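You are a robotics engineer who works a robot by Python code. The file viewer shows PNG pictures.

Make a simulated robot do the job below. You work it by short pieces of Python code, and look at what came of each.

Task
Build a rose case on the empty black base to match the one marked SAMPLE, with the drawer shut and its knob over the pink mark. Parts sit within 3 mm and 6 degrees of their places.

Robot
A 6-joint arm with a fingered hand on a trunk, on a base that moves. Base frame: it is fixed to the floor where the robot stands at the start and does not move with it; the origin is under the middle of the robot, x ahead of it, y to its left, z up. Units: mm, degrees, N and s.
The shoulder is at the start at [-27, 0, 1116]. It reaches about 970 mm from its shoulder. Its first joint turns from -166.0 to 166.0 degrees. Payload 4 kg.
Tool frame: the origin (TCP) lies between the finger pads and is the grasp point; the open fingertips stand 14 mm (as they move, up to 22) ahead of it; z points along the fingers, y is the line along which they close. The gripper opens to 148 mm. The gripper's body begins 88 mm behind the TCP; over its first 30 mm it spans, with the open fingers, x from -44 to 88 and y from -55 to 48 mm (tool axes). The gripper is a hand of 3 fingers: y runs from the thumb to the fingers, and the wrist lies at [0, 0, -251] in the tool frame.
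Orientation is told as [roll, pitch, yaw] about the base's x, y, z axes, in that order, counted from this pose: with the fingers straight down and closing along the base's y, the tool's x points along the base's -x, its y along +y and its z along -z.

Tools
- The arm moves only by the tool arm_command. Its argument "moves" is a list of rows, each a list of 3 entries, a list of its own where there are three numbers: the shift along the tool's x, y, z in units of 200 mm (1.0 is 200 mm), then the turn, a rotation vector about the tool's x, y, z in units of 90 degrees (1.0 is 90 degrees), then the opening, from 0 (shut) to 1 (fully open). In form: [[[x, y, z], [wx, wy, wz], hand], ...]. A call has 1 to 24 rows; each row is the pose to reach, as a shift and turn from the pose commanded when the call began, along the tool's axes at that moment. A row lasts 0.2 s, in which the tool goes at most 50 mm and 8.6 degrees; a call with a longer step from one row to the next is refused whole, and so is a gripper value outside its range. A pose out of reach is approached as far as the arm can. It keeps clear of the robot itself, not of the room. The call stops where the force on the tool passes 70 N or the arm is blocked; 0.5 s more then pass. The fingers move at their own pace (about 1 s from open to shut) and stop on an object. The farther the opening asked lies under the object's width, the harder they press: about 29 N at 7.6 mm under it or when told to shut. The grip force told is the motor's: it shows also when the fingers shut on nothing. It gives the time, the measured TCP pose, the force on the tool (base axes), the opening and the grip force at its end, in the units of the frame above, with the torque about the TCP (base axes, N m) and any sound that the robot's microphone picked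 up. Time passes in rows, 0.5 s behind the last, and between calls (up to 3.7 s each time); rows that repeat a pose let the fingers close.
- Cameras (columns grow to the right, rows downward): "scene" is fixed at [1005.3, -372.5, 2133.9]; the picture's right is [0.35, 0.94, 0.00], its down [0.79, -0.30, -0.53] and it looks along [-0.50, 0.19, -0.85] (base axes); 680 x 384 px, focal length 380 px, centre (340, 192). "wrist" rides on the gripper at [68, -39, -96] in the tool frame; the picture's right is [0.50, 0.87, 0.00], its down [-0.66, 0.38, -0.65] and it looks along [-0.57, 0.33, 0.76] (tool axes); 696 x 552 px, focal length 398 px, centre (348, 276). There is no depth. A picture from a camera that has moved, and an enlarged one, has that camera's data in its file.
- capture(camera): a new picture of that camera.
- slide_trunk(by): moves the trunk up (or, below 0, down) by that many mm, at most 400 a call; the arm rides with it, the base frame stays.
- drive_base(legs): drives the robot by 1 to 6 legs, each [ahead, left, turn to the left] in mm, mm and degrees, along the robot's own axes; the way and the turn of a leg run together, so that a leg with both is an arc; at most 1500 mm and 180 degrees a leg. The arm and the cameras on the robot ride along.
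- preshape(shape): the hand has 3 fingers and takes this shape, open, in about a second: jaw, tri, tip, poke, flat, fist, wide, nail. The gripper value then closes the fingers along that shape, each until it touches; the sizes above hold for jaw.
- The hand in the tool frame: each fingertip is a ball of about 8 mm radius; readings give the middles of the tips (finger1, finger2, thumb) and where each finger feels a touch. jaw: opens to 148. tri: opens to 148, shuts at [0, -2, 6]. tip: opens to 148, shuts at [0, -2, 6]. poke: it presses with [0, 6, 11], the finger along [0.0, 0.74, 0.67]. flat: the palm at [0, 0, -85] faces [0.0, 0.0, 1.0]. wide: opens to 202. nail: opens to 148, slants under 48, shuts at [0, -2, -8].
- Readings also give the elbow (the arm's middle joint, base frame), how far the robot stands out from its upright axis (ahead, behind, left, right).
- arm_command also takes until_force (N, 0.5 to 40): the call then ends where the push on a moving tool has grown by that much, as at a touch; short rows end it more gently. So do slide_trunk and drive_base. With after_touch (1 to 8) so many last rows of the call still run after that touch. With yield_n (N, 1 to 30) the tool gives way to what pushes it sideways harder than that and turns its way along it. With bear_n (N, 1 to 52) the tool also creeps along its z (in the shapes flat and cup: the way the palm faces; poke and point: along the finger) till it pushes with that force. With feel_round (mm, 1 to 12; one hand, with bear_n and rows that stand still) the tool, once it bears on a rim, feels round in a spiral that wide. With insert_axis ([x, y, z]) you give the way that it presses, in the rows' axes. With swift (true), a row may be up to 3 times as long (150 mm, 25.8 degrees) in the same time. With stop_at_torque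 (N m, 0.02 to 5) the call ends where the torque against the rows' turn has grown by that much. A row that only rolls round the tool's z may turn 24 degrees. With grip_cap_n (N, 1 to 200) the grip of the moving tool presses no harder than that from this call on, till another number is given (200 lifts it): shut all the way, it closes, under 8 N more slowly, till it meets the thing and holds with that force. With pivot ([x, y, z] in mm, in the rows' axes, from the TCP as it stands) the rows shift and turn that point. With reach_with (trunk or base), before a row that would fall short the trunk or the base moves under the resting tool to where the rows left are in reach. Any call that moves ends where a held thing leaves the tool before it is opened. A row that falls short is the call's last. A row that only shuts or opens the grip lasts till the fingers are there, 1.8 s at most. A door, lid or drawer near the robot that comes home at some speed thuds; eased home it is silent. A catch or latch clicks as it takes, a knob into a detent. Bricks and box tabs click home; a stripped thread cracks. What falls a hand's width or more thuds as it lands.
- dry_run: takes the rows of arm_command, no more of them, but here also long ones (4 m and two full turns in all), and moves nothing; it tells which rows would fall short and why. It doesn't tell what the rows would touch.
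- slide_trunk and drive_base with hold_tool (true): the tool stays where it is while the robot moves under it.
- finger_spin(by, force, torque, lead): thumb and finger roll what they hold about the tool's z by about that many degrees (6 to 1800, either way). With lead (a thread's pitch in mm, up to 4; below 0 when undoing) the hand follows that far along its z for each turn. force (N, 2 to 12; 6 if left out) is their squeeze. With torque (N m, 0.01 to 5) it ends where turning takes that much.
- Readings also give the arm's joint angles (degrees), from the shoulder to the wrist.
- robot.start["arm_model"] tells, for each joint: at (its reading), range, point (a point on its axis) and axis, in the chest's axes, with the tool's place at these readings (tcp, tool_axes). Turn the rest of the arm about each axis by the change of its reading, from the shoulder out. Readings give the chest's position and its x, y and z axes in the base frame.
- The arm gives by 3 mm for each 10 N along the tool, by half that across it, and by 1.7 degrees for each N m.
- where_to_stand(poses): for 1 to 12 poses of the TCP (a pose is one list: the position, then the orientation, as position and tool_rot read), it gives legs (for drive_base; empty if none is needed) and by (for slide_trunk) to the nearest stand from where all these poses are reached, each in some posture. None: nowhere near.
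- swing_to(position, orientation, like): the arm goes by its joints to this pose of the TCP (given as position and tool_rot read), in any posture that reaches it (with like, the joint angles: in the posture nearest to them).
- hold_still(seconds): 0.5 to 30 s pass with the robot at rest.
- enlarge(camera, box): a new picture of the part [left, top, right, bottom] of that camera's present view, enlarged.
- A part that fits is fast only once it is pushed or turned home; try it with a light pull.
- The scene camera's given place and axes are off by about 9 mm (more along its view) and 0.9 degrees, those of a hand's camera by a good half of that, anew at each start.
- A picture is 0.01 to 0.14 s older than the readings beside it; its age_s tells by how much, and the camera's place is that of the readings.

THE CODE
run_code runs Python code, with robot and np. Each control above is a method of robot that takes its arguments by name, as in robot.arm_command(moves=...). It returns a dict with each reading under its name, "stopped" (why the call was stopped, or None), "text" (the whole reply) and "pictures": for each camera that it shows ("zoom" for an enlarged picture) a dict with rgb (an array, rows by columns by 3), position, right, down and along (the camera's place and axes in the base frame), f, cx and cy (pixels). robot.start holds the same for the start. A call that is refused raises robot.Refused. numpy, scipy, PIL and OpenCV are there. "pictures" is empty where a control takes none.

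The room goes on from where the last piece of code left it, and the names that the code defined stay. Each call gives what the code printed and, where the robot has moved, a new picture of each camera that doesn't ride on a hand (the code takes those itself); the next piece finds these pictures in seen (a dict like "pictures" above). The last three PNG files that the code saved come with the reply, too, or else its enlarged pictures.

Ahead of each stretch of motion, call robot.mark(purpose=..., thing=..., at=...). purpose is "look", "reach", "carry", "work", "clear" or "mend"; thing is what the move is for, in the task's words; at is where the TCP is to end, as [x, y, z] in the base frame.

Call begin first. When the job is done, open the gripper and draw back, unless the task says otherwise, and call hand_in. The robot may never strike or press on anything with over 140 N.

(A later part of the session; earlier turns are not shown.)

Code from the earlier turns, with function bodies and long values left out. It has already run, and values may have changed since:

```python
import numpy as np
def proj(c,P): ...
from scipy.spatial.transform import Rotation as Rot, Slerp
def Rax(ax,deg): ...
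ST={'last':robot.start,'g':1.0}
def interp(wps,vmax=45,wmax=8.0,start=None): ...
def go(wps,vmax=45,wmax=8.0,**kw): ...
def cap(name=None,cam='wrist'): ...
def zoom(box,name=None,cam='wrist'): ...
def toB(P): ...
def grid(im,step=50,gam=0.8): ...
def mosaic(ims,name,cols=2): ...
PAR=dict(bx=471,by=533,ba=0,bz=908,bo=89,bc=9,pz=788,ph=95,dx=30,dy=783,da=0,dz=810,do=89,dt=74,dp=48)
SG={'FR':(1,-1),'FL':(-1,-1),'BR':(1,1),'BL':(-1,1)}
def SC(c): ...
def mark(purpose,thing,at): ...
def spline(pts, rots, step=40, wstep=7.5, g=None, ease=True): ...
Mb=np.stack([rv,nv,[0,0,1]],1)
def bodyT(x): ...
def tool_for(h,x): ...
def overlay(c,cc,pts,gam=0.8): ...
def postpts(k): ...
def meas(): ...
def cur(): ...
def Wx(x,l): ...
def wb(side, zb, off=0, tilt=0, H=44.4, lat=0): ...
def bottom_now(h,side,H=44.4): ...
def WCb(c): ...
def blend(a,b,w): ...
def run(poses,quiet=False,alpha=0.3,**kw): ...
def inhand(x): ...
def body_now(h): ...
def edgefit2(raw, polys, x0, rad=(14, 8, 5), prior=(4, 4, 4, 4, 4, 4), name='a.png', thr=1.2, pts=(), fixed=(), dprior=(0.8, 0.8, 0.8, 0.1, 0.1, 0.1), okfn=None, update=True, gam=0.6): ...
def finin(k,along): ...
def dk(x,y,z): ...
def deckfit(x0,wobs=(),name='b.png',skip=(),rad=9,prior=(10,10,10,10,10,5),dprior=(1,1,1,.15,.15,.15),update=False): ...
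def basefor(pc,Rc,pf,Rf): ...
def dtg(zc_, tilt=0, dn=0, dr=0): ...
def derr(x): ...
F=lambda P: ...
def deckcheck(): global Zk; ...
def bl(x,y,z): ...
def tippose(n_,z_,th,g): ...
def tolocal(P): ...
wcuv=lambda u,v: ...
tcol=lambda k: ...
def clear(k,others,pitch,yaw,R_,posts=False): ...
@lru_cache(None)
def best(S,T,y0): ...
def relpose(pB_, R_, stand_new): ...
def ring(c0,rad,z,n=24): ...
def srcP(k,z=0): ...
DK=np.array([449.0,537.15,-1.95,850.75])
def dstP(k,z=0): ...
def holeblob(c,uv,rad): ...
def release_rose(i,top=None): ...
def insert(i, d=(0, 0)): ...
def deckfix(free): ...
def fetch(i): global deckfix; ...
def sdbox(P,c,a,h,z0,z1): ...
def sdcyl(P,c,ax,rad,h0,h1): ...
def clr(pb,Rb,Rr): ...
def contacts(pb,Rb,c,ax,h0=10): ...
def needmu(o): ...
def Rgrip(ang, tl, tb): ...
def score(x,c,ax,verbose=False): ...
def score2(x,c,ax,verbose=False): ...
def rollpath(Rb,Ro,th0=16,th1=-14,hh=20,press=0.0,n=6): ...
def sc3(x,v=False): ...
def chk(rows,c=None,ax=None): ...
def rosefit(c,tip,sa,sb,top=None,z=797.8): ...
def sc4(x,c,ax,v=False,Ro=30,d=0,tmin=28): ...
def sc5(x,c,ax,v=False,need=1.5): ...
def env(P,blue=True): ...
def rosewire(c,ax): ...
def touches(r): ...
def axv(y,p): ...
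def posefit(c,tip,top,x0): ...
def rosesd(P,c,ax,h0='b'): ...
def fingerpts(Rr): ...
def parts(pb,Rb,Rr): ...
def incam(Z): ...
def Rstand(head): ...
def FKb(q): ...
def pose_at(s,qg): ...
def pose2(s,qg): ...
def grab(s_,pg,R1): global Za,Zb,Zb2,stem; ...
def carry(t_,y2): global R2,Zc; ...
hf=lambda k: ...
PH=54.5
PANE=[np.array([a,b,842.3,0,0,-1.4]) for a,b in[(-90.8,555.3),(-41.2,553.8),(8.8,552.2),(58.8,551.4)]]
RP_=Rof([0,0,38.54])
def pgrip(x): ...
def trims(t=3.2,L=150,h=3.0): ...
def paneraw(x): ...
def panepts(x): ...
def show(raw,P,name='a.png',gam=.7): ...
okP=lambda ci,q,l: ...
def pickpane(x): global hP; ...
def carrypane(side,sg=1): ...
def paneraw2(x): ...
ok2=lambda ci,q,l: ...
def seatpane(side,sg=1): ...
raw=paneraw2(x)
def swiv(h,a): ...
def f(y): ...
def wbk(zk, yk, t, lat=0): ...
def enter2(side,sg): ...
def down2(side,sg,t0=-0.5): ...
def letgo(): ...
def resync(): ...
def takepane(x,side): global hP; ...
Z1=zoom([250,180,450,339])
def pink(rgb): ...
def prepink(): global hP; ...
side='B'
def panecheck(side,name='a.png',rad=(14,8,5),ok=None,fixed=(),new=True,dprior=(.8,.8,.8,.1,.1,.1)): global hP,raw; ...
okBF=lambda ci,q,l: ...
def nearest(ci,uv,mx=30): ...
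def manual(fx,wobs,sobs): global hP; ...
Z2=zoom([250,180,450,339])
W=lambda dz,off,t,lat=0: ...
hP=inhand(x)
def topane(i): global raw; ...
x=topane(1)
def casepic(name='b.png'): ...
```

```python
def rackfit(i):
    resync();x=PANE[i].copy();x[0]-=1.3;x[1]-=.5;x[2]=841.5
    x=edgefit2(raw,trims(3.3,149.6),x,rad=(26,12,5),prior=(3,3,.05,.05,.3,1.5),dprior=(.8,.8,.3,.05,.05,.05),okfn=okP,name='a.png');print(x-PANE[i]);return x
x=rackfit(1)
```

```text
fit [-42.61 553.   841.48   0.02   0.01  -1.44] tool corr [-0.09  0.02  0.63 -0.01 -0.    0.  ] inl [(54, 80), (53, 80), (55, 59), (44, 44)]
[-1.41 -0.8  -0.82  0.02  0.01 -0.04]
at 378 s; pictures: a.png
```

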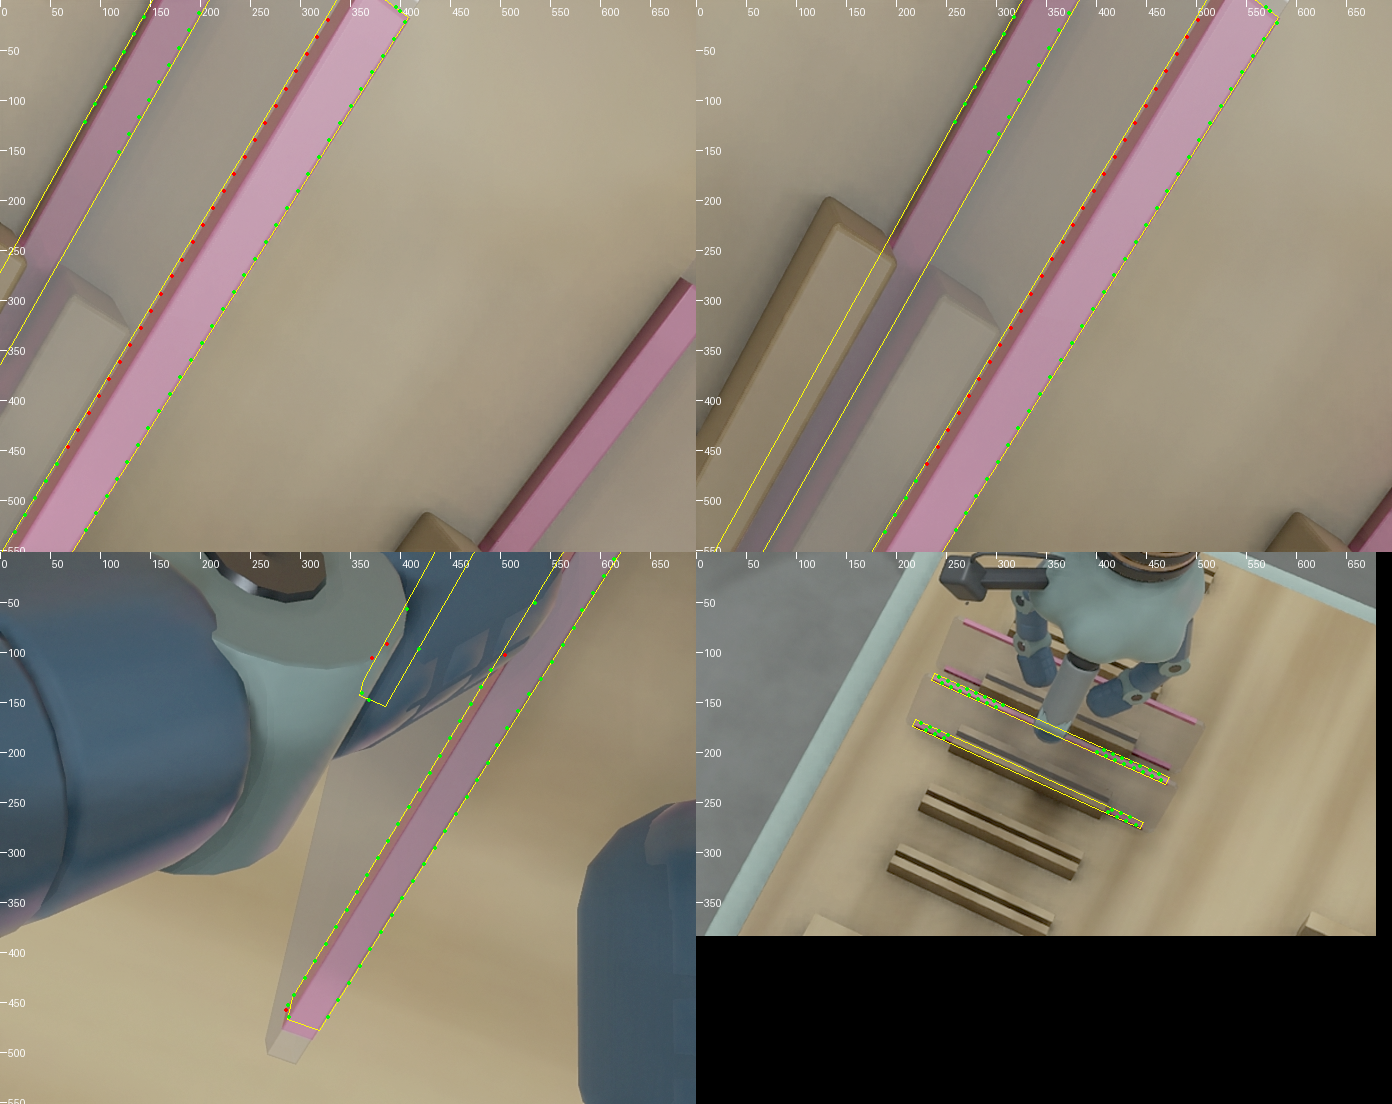

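```python
def pgrip(x): return Wx(x,(-2.6,0,-3.5))
def pickpane(x):
    global hP
    pg=pgrip(x);R_=bodyT(np.r_[x[:3],0,0,x[5]])[1]@Rax([0,0,1],1.4)@Mb.T@RP_
    r=go([(pg+[0,0,10],R_,.17,15),(pg,R_,.15,6)],quiet=True)
    r=run([(pg,R_,0)]*5,grip_cap_n=20);print(r['fingertips'],r.get('touch'));hP=inhand(np.r_[x[:3],0,0,x[5]]);print('in hand',hP[0].round(1));return r
def liftpane(side):
    global Z1,Z2
    Z1=zoom([250,180,450,339]);p,R=cur();mark('carry','clear pane',tool_for(hP,wb(side,DK[3],0,0,PH))[0])
    r=run([(p+[0,0,z],R,0) for z in(2,5,9,14,20)]);Z2=zoom([250,180,450,339]);prepink();print(hP[0].round(1))
    w1=cap();mosaic([grid(Z1['rgb'],gam=.6),grid(Z2['rgb'],gam=.6),overlay(w1,WCb(w1),panepts(body_now(hP)),.7)],'a.png');return r
side='F';r=pickpane(x)
assert r['grip_width']<7 and min(t[2] for t in r['fingertips'])>2.5
r=liftpane(side)
```

```text
track err [1.03 0.25 0.01] [-0.02 -0.05  0.17]
t 380.3 B [-44.5 553.7 838.5] rot [0.0, 0.0, 38.7] F [ 0.3  0.  -0.2] T [ 0.02 -0.02  0.01] w 2.2 ff 19.8 J [-28.9, 36.3, 0.0, 104.8, -7.3, 32.1, -54.3] 
    {'touch': [[3.1, 2.3, 5.3], [-3.2, 1.7, 5.1], [-0.4, -3.0, 6.3]]}
[[5.1, 5.2, 5.3], [-5.7, 3.6, 5.0], [0.3, -8.7, 6.4]] [[3.1, 2.3, 5.3], [-3.2, 1.7, 5.1], [-0.4, -3.0, 6.3]]
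in hand [ 0.1 -2.3 -3.5]
  track err [ 0.39 -0.62 -0.54] [-0.03  0.    0.16]
t 381.7 B [-44.1 551.9 858. ] rot [0.0, 0.0, 38.7] F [-0.3 -0.2 -0.3] T [ 0.01 -0.01  0.02] w 1.7 ff 19.9 J [-29.0, 33.9, 0.0, 105.1, -6.9, 34.1, -54.7] 
    {'touch': [[2.8, 0.6, 4.6], [-3.0, 1.0, 4.8], [0.2, -4.4, 5.7]]}
prefit -0.73 [-0.  -0.2 -1.1 -0.7 -0.8  0.6]
[ 0.2 -2.6 -4.6]
at 382 s; pictures: scene, a.png
```

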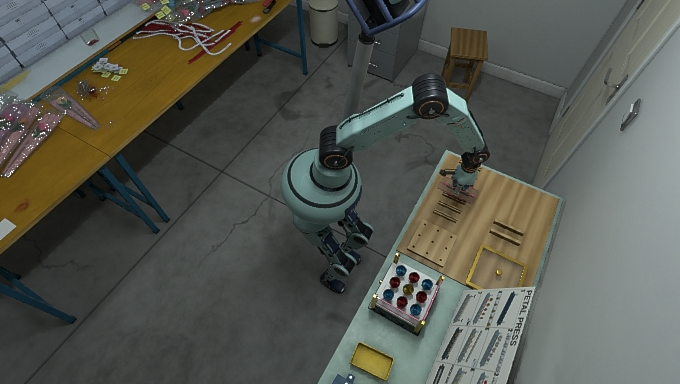

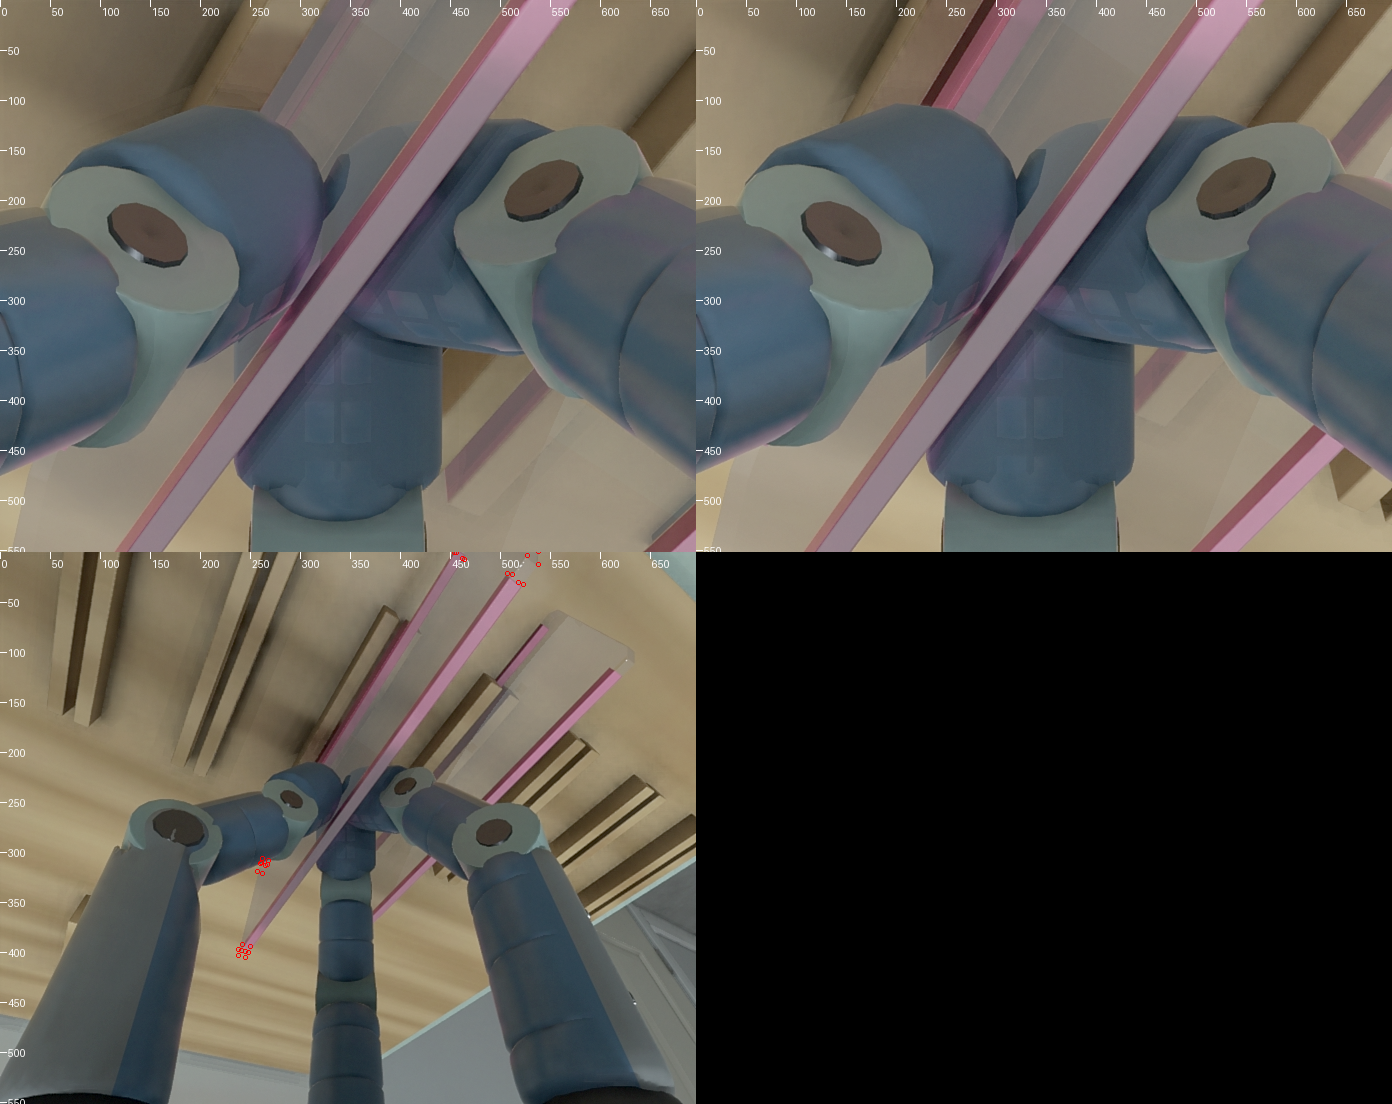

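```python
def carrypane(side,sg=-1):
    p,R=cur();ph,Rh=tool_for(hP,wb(side,PAR['bz']+11,1.8*sg,3.3*sg,PH))
    d=(ph-p)*[1,1,0];L_=np.linalg.norm(d);d/=L_;p0=p*[1,1,0];h0=ph*[1,1,0]
    rows=spline([p,p+d*8+[0,0,55],p0+d*80+[0,0,962],p0+d*min(230,L_-120)+[0,0,984],h0-d*35+[0,0,984],ph+[0,0,6],ph],[R,R,blend((p,R),(p,Rh),.15)[1],blend((p,R),(p,Rh),.6)[1],Rh,Rh,Rh],42,7,[0]*7)
    V=np.array([(0,y,-PH) for y in np.linspace(-81,81,28)]);mn=[env((Mb.T@(a[:,None]+b@(hP[0][:,None]+hP[1]@V.T))).T,False).min() for a,b,_ in rows]
    print('pane clearance',np.round(mn).astype(int));assert min(mn)>3
    r=run(rows);assert not r['stopped'];resync();return r
r=carrypane(side);prepink();keep=(ST['cmd'],hP);b=panecheck(side,rad=(14,8,5),ok=okBF)
```

```text
pane clearance [ 33  62  94 115 125 120 122 126 128 129 128  96  63  41  29  27  30  17
   6]
  track err [ 0.98 -0.29 -0.36] [-0.18 -0.08  0.34]
t 385.9 B [449.  451.6 967.1] rot [-0.9, 4.1, -50.4] F [ 0.  -0.4 -0.5] T [0.01 0.01 0.01] w 1.3 ff 19.7 J [39.9, 16.2, 0.0, 115.2, 10.9, 46.2, -47.5] 
    {'touch': [None, None, [-0.3, -4.0, 5.8]]}
prefit -0.77 [-0.1  0.3 -0.5 -0.5  0.5 -0.3]
fit [449.19 450.95 972.25  -4.33   0.42 -90.31] tool corr [-0.77  0.34  0.54  0.04 -0.03 -0.  ] inl [(112, 113), (66, 67), (0, 0), (66, 66)]
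in hand [ 0.  -2.1 -4.3] bottom [ -0.86  -2.48 917.9   -4.33   0.42   1.06]
at 386 s; pictures: scene, a.png
```

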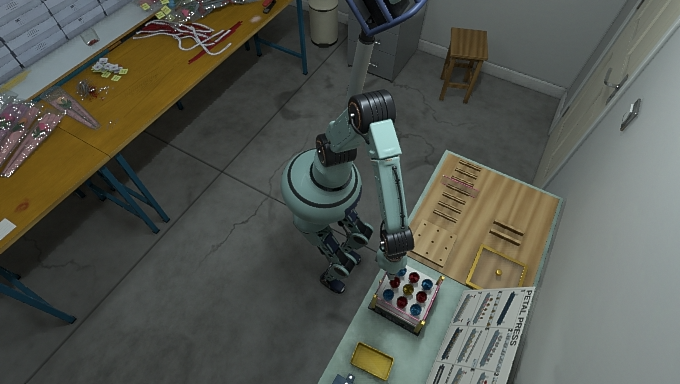

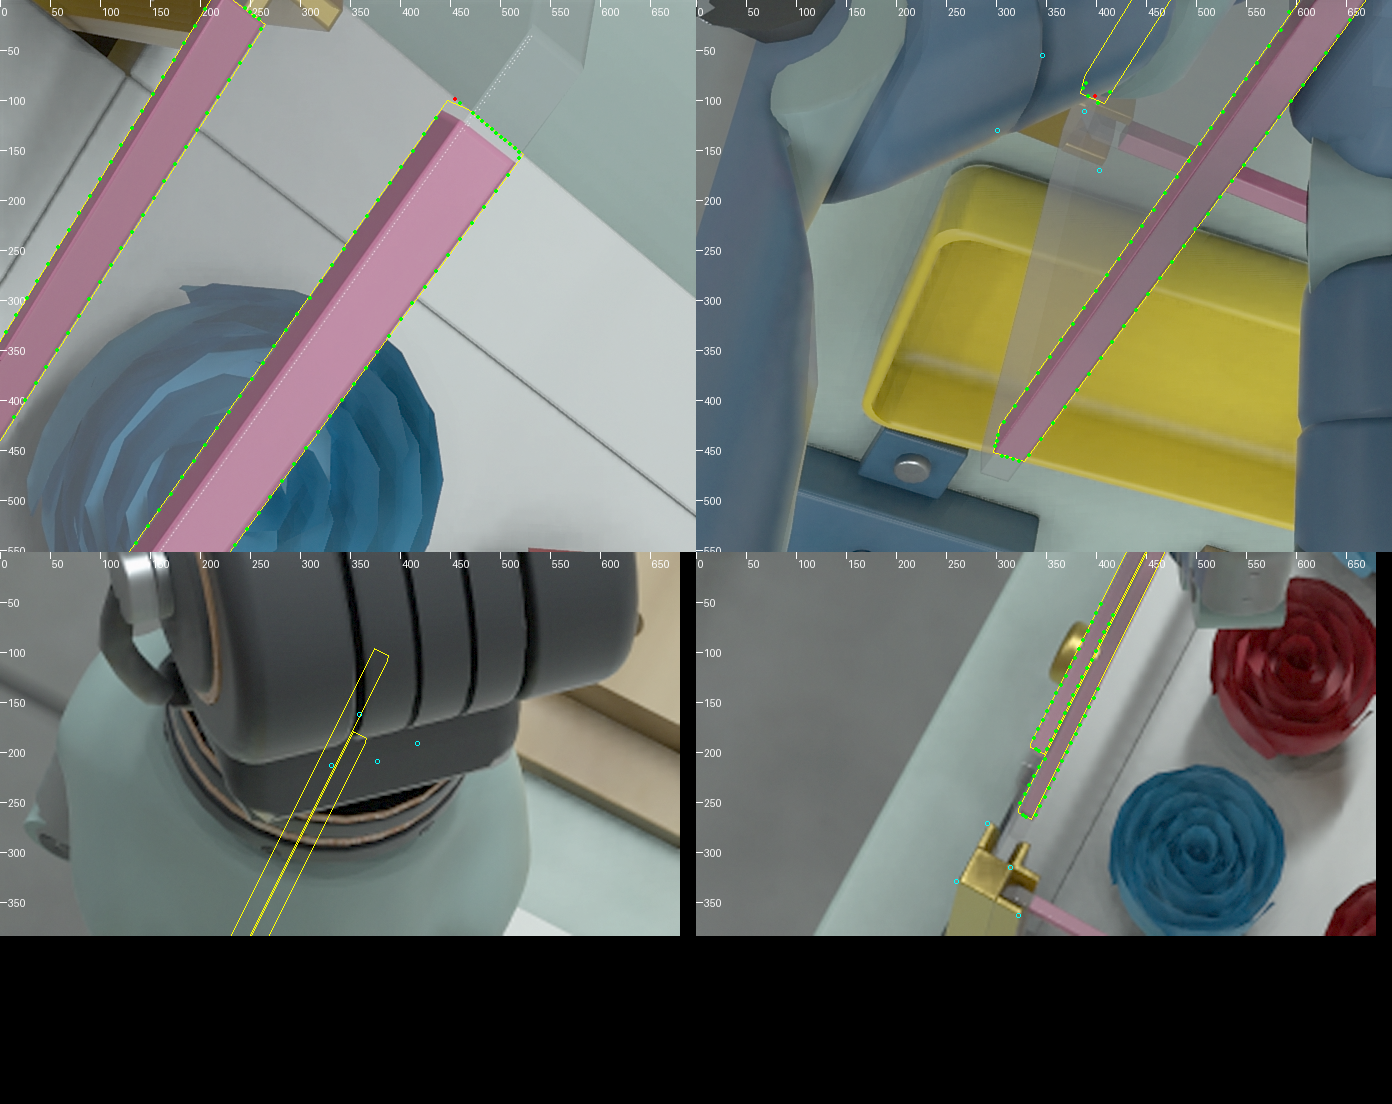

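```python
def nearest(ci,uv,mx=30):
    c=WCb(raw[ci][1]);P=[q for k in SG for q in postpts(k)+[finin(k,'x'),finin(k,'y')]];d=[np.linalg.norm(proj(c,q)-uv) if (q-c['position'])@c['along']>10 else 1e9 for q in P];i=int(np.argmin(d));print('post pt',proj(c,P[i]).round(),uv);assert d[i]<mx,d[i];return (ci,P[i],np.array(uv,float))
fixed=manual([(0,(333,30)),(1,(410,166))],[(0,(0,-74.8,0),(489,140)),(1,(0,74.8,0),(313,456))],[(3,(0,74.8,-1.5),(341,198)),(3,(0,74.8,-PH+1.5),(329,263))])
b=panecheck(side,rad=(6,4),ok=okBF,fixed=fixed,new=False)
W=lambda dz,off,t,lat=0:(*tool_for(hP,wb(side,PAR['bz']+dz,-off,-t,PH,lat)),0)
r=run([W(8.5,1.9,3.5),W(7.0,1.9,3.3)],alpha=.2);b=panecheck(side,rad=(8,5),ok=okBF)
```

```text
post pt [334.  22.] (333, 30)
post pt [403. 170.] (410, 166)
manual [ 0.2 -0.3  0.3  0.1  0.3 -0.  -0.1 -0.5  0.9 -0.   0.   0. ] res [ 0.3 -0.6 -1.   0.6 -0.1  0.2  0.5 -0.  -0.3 -0.8  0.  -0.1]
fit [449.36 450.75 973.03  -4.68   0.44 -90.12] tool corr [-0.13  0.28 -0.08 -0.03 -0.06  0.04] inl [(114, 114), (66, 66), (0, 0), (65, 65)]
in hand [-0.4 -2.1 -4.2] bottom [ -0.67  -2.65 918.71  -4.68   0.44   1.25]
  track err [-0.45  0.21 -1.15] [ 0.06  0.14 -0.38]
t 386.7 B [448.1 452.2 962.2] rot [-1.2, 2.7, -52.0] F [ 0.4  0.2 -0.3] T [ 0.01 -0.02  0.  ] w 1.3 ff 19.8 J [38.9, 16.2, 0.0, 116.0, 9.3, 44.4, -43.9] 
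    {'touch': [None, None, [-0.2, -4.2, 6.3]]}
fit [448.54 451.15 968.11  -3.39   0.11 -91.42] tool corr [-0.13  0.63  0.11  0.1  -0.01 -0.01] inl [(111, 111), (63, 65), (0, 0), (60, 63)]
in hand [-0.4 -2.  -4. ] bottom [ -0.84  -2.24 913.71  -3.39   0.11  -0.06]
at 387 s; pictures: scene, a.png
```

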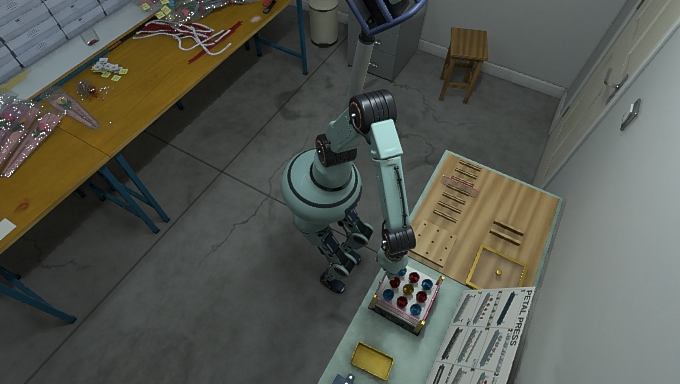

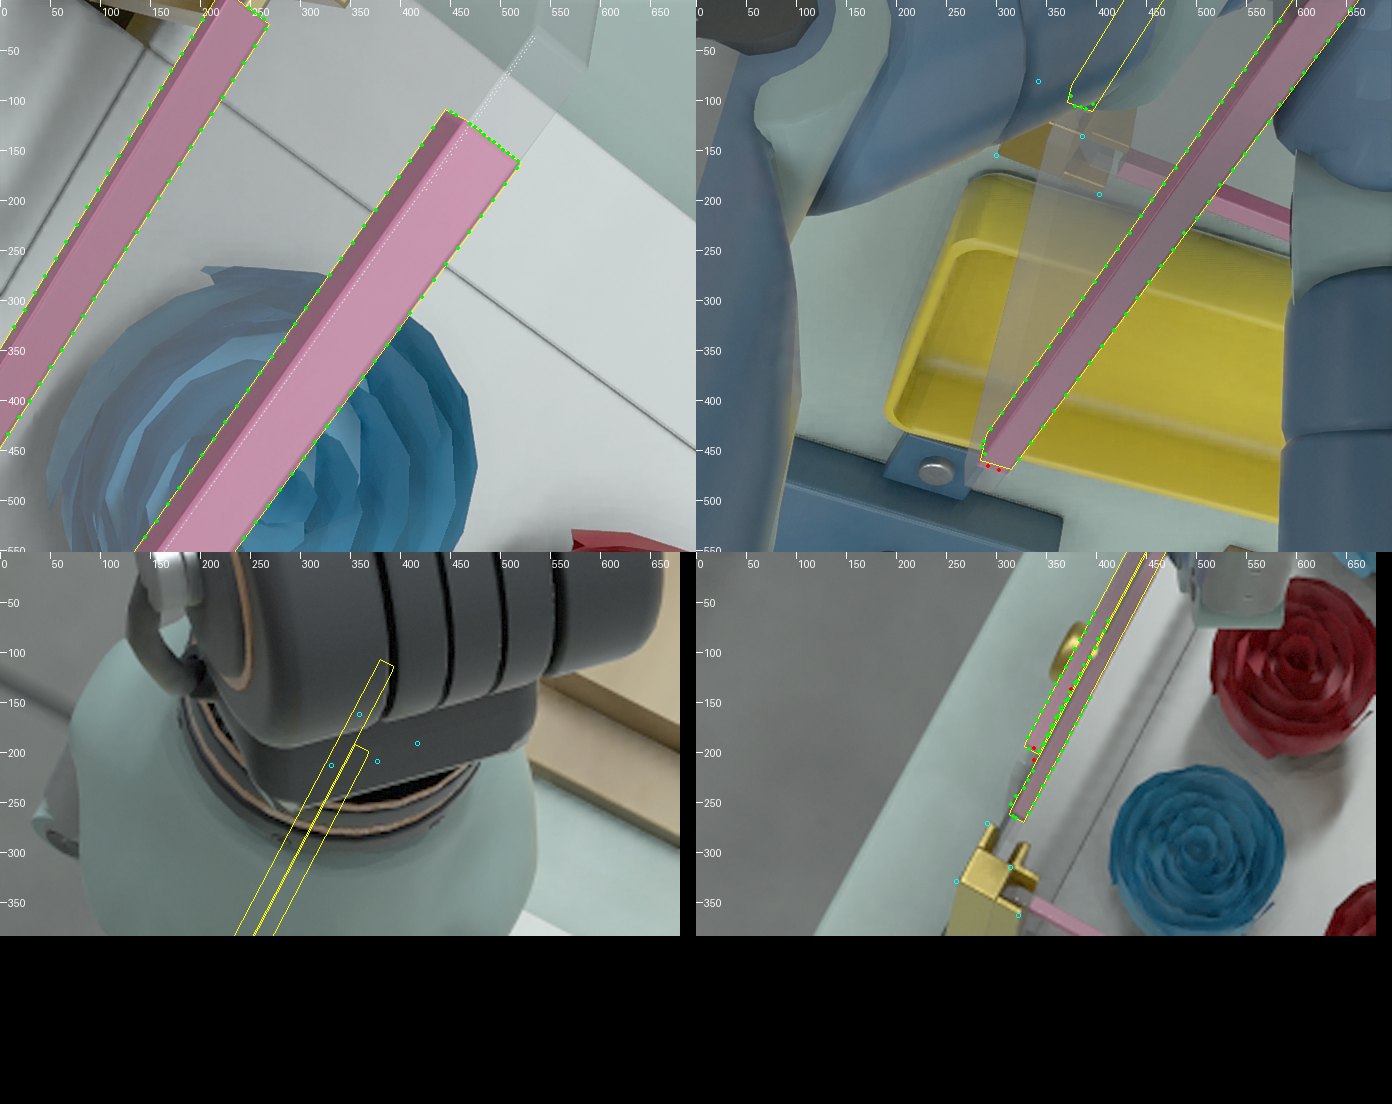

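```python
def enter2(side,sg,lat=0):
    bz=PAR['bz'];W=lambda dz,off,t:(*tool_for(hP,wb(side,bz+dz,sg*off,sg*t,PH,lat)),0)
    rows=[W(3.5,1.8,3.5),W(-1.3,1.6,3.5),W(-1.6,-.5,3.5),W(-1.8,-2.3,3.2),W(-2.8,-2.3,2.5),W(-5.5,-2.2,2.2),W(-9,-1.8,2.0)]
    return run(rows,until_force=6,alpha=0)
hP1=hP;r=enter2(side,-1,-.5);b=panecheck(side,rad=(12,7,5),ok=okBF)
```

```text
track err [ 0.06  1.23 -0.68] [ 0.22  0.41 -0.38]
t 388.5 B [451.  453.8 947.5] rot [-1.1, 1.7, -52.1] F [-0.1 -0.6  0.2] T [-0.01  0.03 -0.02] w 1.3 ff 20.4 J [38.5, 17.7, 0.0, 116.9, 8.6, 41.4, -43.2] 
    {'touch': [None, None, [-0.2, -3.9, 6.3]]}
fit [450.48 451.88 953.25  -2.44  -0.44 -91.71] tool corr [-1.04  1.33 -0.18  0.03  0.01  0.02] inl [(106, 108), (65, 67), (0, 0), (63, 63)]
in hand [-0.7 -2.4 -4.9] bottom [ -1.1    0.58 898.8   -2.44  -0.44  -0.35]
at 389 s; pictures: scene, a.png
```

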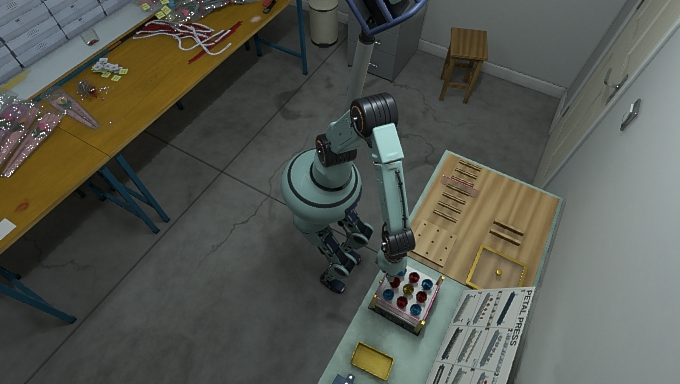

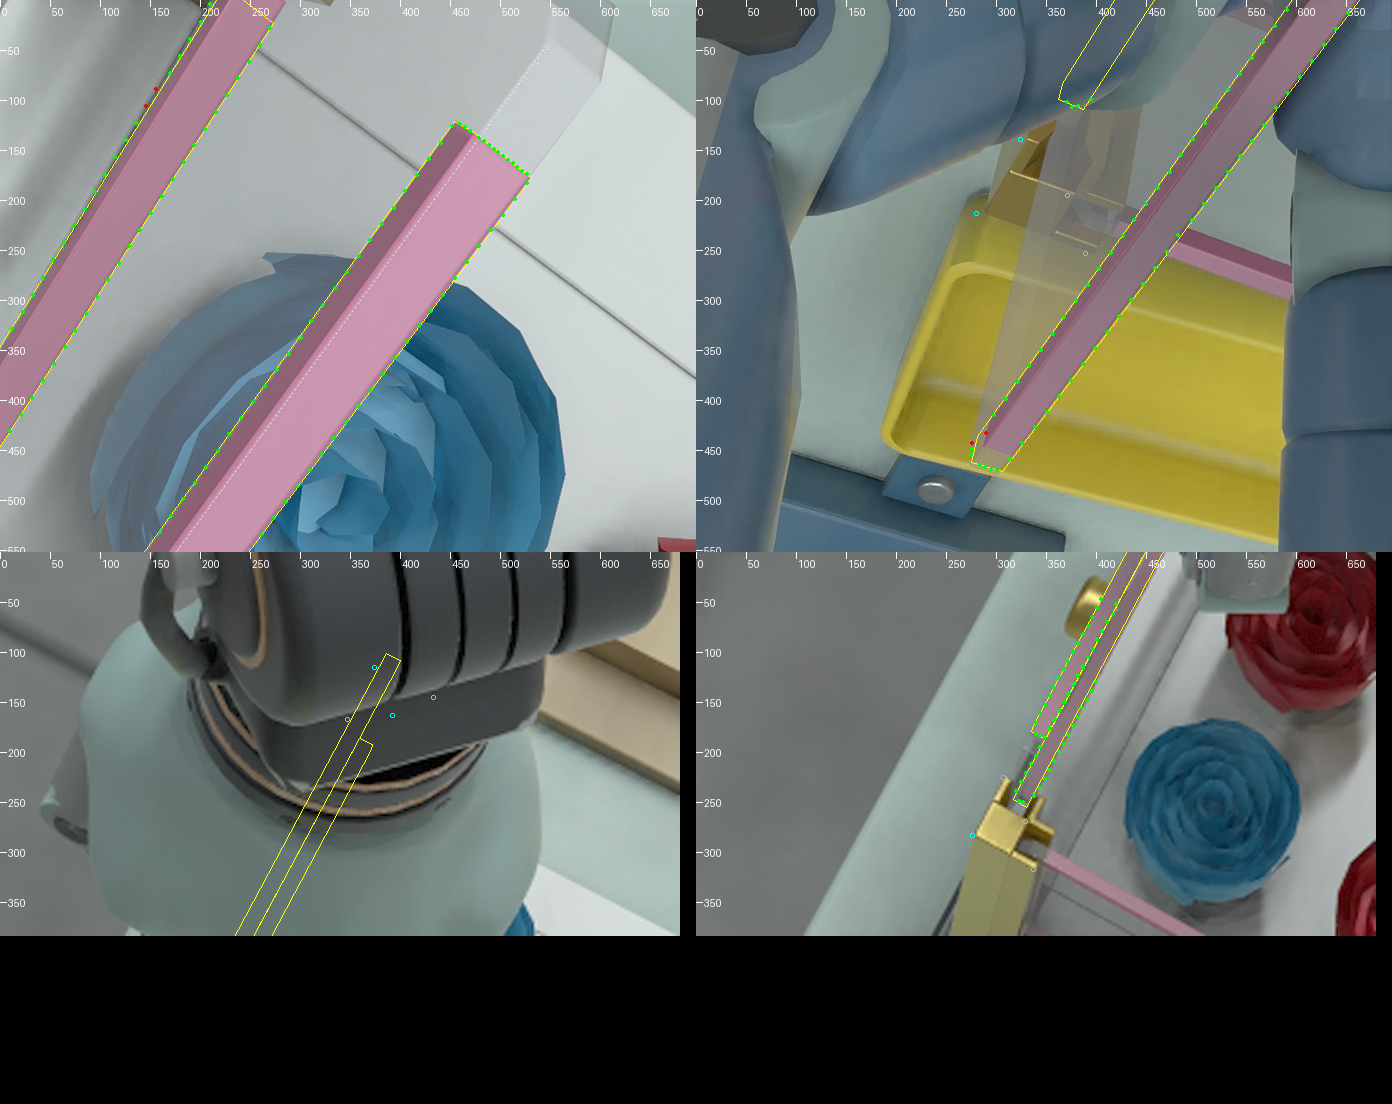

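```python
fixed=manual([(1,(288,214)),(1,(400,249))],[(0,(0,-74.8,0),(504,157)),(1,(0,74.8,0),(300,448)),(0,(1.65,-74.8,-PH+3),(262,-14))][:2],[(3,(0,74.8,-1.5),(343,182)),(3,(0,74.8,-PH+1.5),(324,250))])
b=panecheck(side,rad=(7,4),ok=okBF,fixed=fixed,new=False);print('left corner z',b[2]-81*np.sin(np.radians(b[3])))
```

```text
post pt [280. 214.] (288, 214)
post pt [390. 253.] (400, 249)
manual [-0.2 -0.2 -1.2 -0.3  0.  -0.  -0.  -0.8  0.7 -0.  -0.  -0. ] res [ 0.  -0.8 -1.   0.8  0.1 -0.1  0.4  0.2 -0.8  0.1  0.  -0. ]
fit [450.15 451.68 952.86  -2.99  -0.5  -91.55] tool corr [-0.23  0.13  0.14  0.03 -0.01 -0.05] inl [(108, 108), (65, 65), (0, 0), (63, 63)]
in hand [-0.6 -1.9 -3.7] bottom [ -0.84  -0.27 898.44  -2.99  -0.5   -0.19]
left corner z 902.6698440607212
at 389 s; pictures: a.png
```

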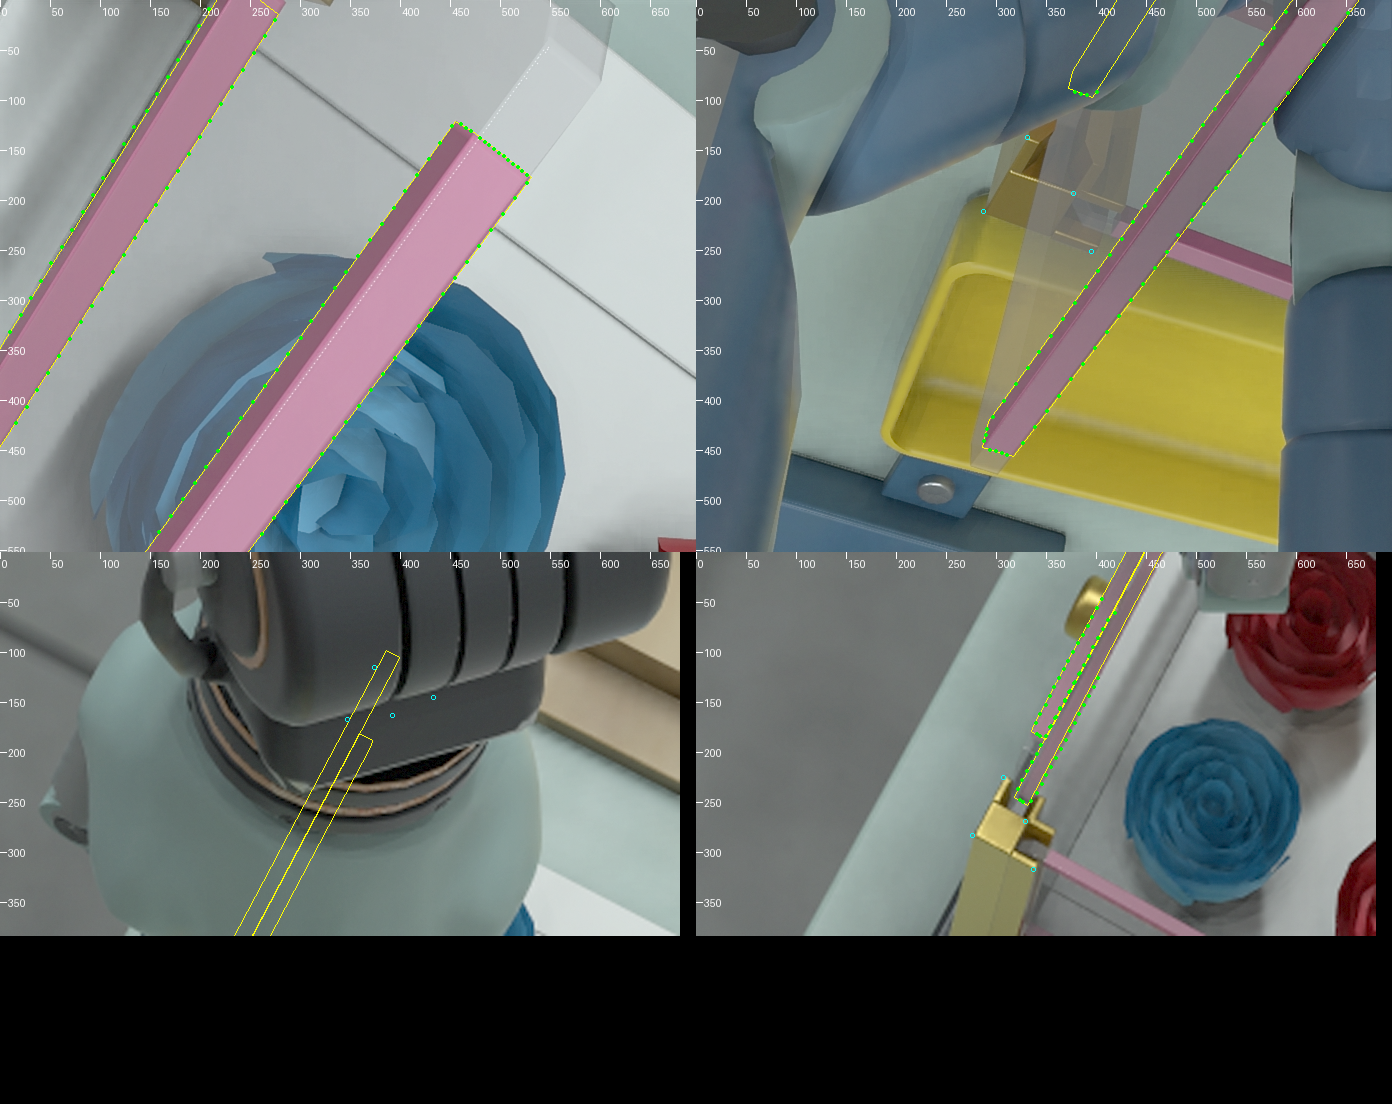

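```python
def down3(side,sg,t0=-0.3,lat=0):
    global hP
    bz=PAR['bz'];W=lambda zb,off,t:(*tool_for(hP,wb(side,zb,sg*off,sg*t,PH,lat)),0)
    r=run([W(bz-13,-.5,1.9),W(bz-19,-.2,.8)],until_force=5,alpha=0,quiet=True);h=hP;prepink();a=np.degrees(Rot.from_matrix(h[1].T@hP[1]).as_rotvec())[0];hP=h;print('swivel',round(a,1))
    if abs(a)>2.8 or r['stopped']: return r,False
    r=run(interp([W(DK[3]+4,0,t0)],10)+[W(DK[3]+.5,0,t0),W(DK[3]-2.5,0,t0)],until_force=5,alpha=0);print('bottom',bottom_now(hP,side,PH).round(1));return r,True
r,ok=down3(side,-1,lat=-.5);b=panecheck(side,rad=(10,6,4),ok=okBF)
```

```text
prefit -0.77 [ 0.3 -0.1 -0.5 -0.1 -1.9  0.6]
swivel 1.9
t 391.9 B [447.8 453.3 901.5] rot [-0.7, -1.8, -52.0] F [0.1 0.2 1.4] T [-0.03 -0.02 -0.01] w 1.3 ff 20.2 J [36.1, 21.9, 0.0, 120.6, 5.6, 30.6, -39.2] STOP stopped in row 6: the force on the tool changed by as much as was asked; the commanded pose now lies on the row's line, as far along as the tool got
    {'touch': [None, None, [-0.1, -3.7, 5.7]]}
bottom [ -0.5   1.3 850.2   0.1   0.1  -0.4]
fit [449.4  451.35 904.16   1.3   -0.31 -92.08] tool corr [ 0.92  0.22 -0.06 -0.05  0.02  0.  ] inl [(105, 105), (67, 67), (0, 0), (48, 53)]
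in hand [-0.3 -1.6 -3.2] bottom [ -0.64   3.07 849.68   1.3   -0.31  -0.71]
at 392 s; pictures: scene, a.png
```

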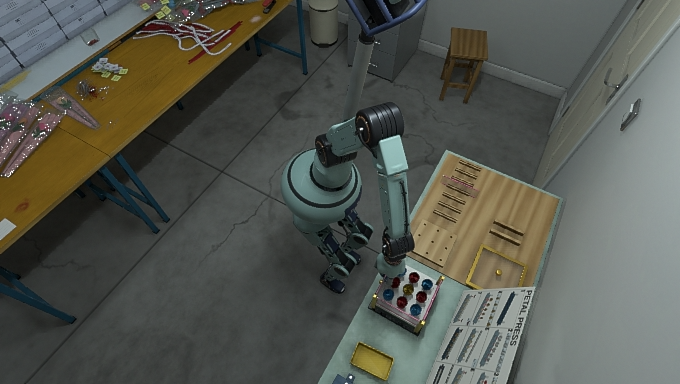

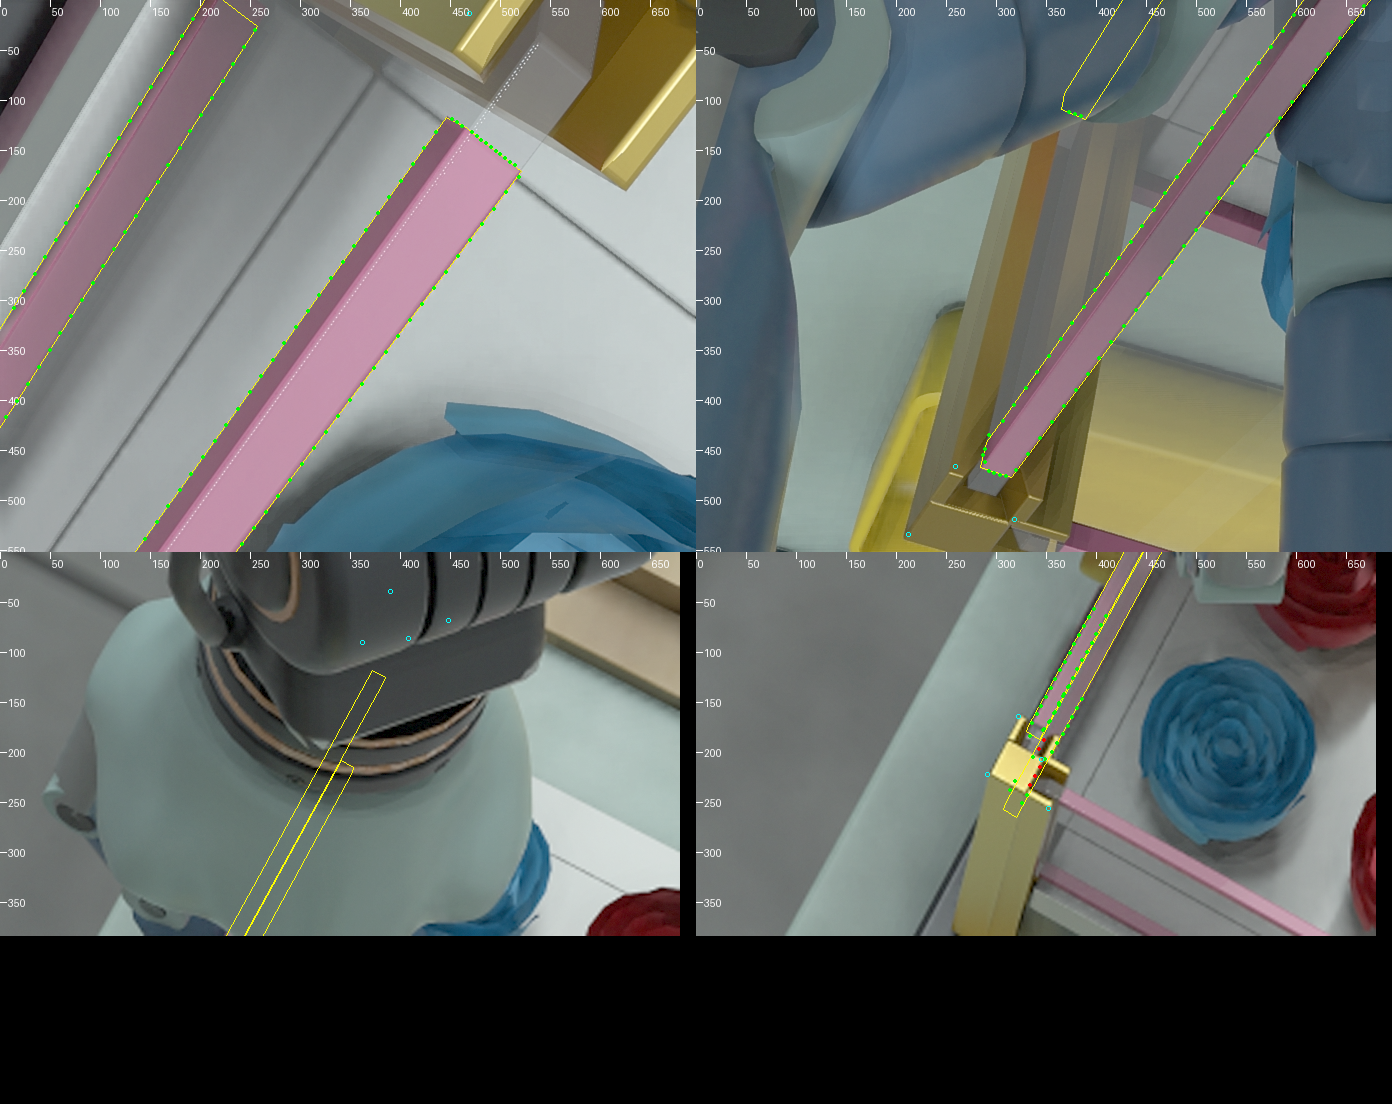

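```python
def topane(i):
    global raw
    resync();p,R=cur();pg=pgrip(PANE[i])+Mb@np.array([-1.3,-.6,0]);mark('reach','clear pane',pg)
    d=(pg-p)*[1,1,0];L_=np.linalg.norm(d);d/=L_;p0=p*[1,1,0]
    rows=spline([p,p0+d*30+[0,0,953],p0+d*L_*.7+[0,0,950],pg-d*22+[0,0,68],pg+[0,0,34]],[R,R,RP_,RP_,RP_],46,7.8,[.17]*5);print('clear',min(clr(toB(a),Mb.T@b,[21]*3) for a,b,g in rows).round())
    r=run(rows);resync();x=PANE[i].copy();x[0]-=1.3;x[1]-=.5;x[2]=841.6;raw=paneraw(x);return rackfit(i)
r=letgo();x=topane(0);casepic()
```

```text
clear 32.0
  track err [-1.14 -0.99  0.06] [-0.24 -0.23  0.09]
t 398.2 B [-95.4 552.9 873. ] rot [-0.2, 0.3, 38.6] F [-0.5 -0.3 -0.3] T [-0.03 -0.02 -0.04] w 25.1 ff 0.0 J [-34.0, 35.5, 0.0, 98.7, -7.1, 39.7, -49.7] 
fit [-92.4  554.61 841.5    0.04   0.68  -1.39] tool corr [-0.6   0.03 -0.03 -0.04 -0.01  0.  ] inl [(60, 88), (60, 88), (69, 76), (44, 44)]
[-1.6  -0.69 -0.8   0.04  0.68  0.01]
at 398 s; pictures: scene, a.png, b.png
```

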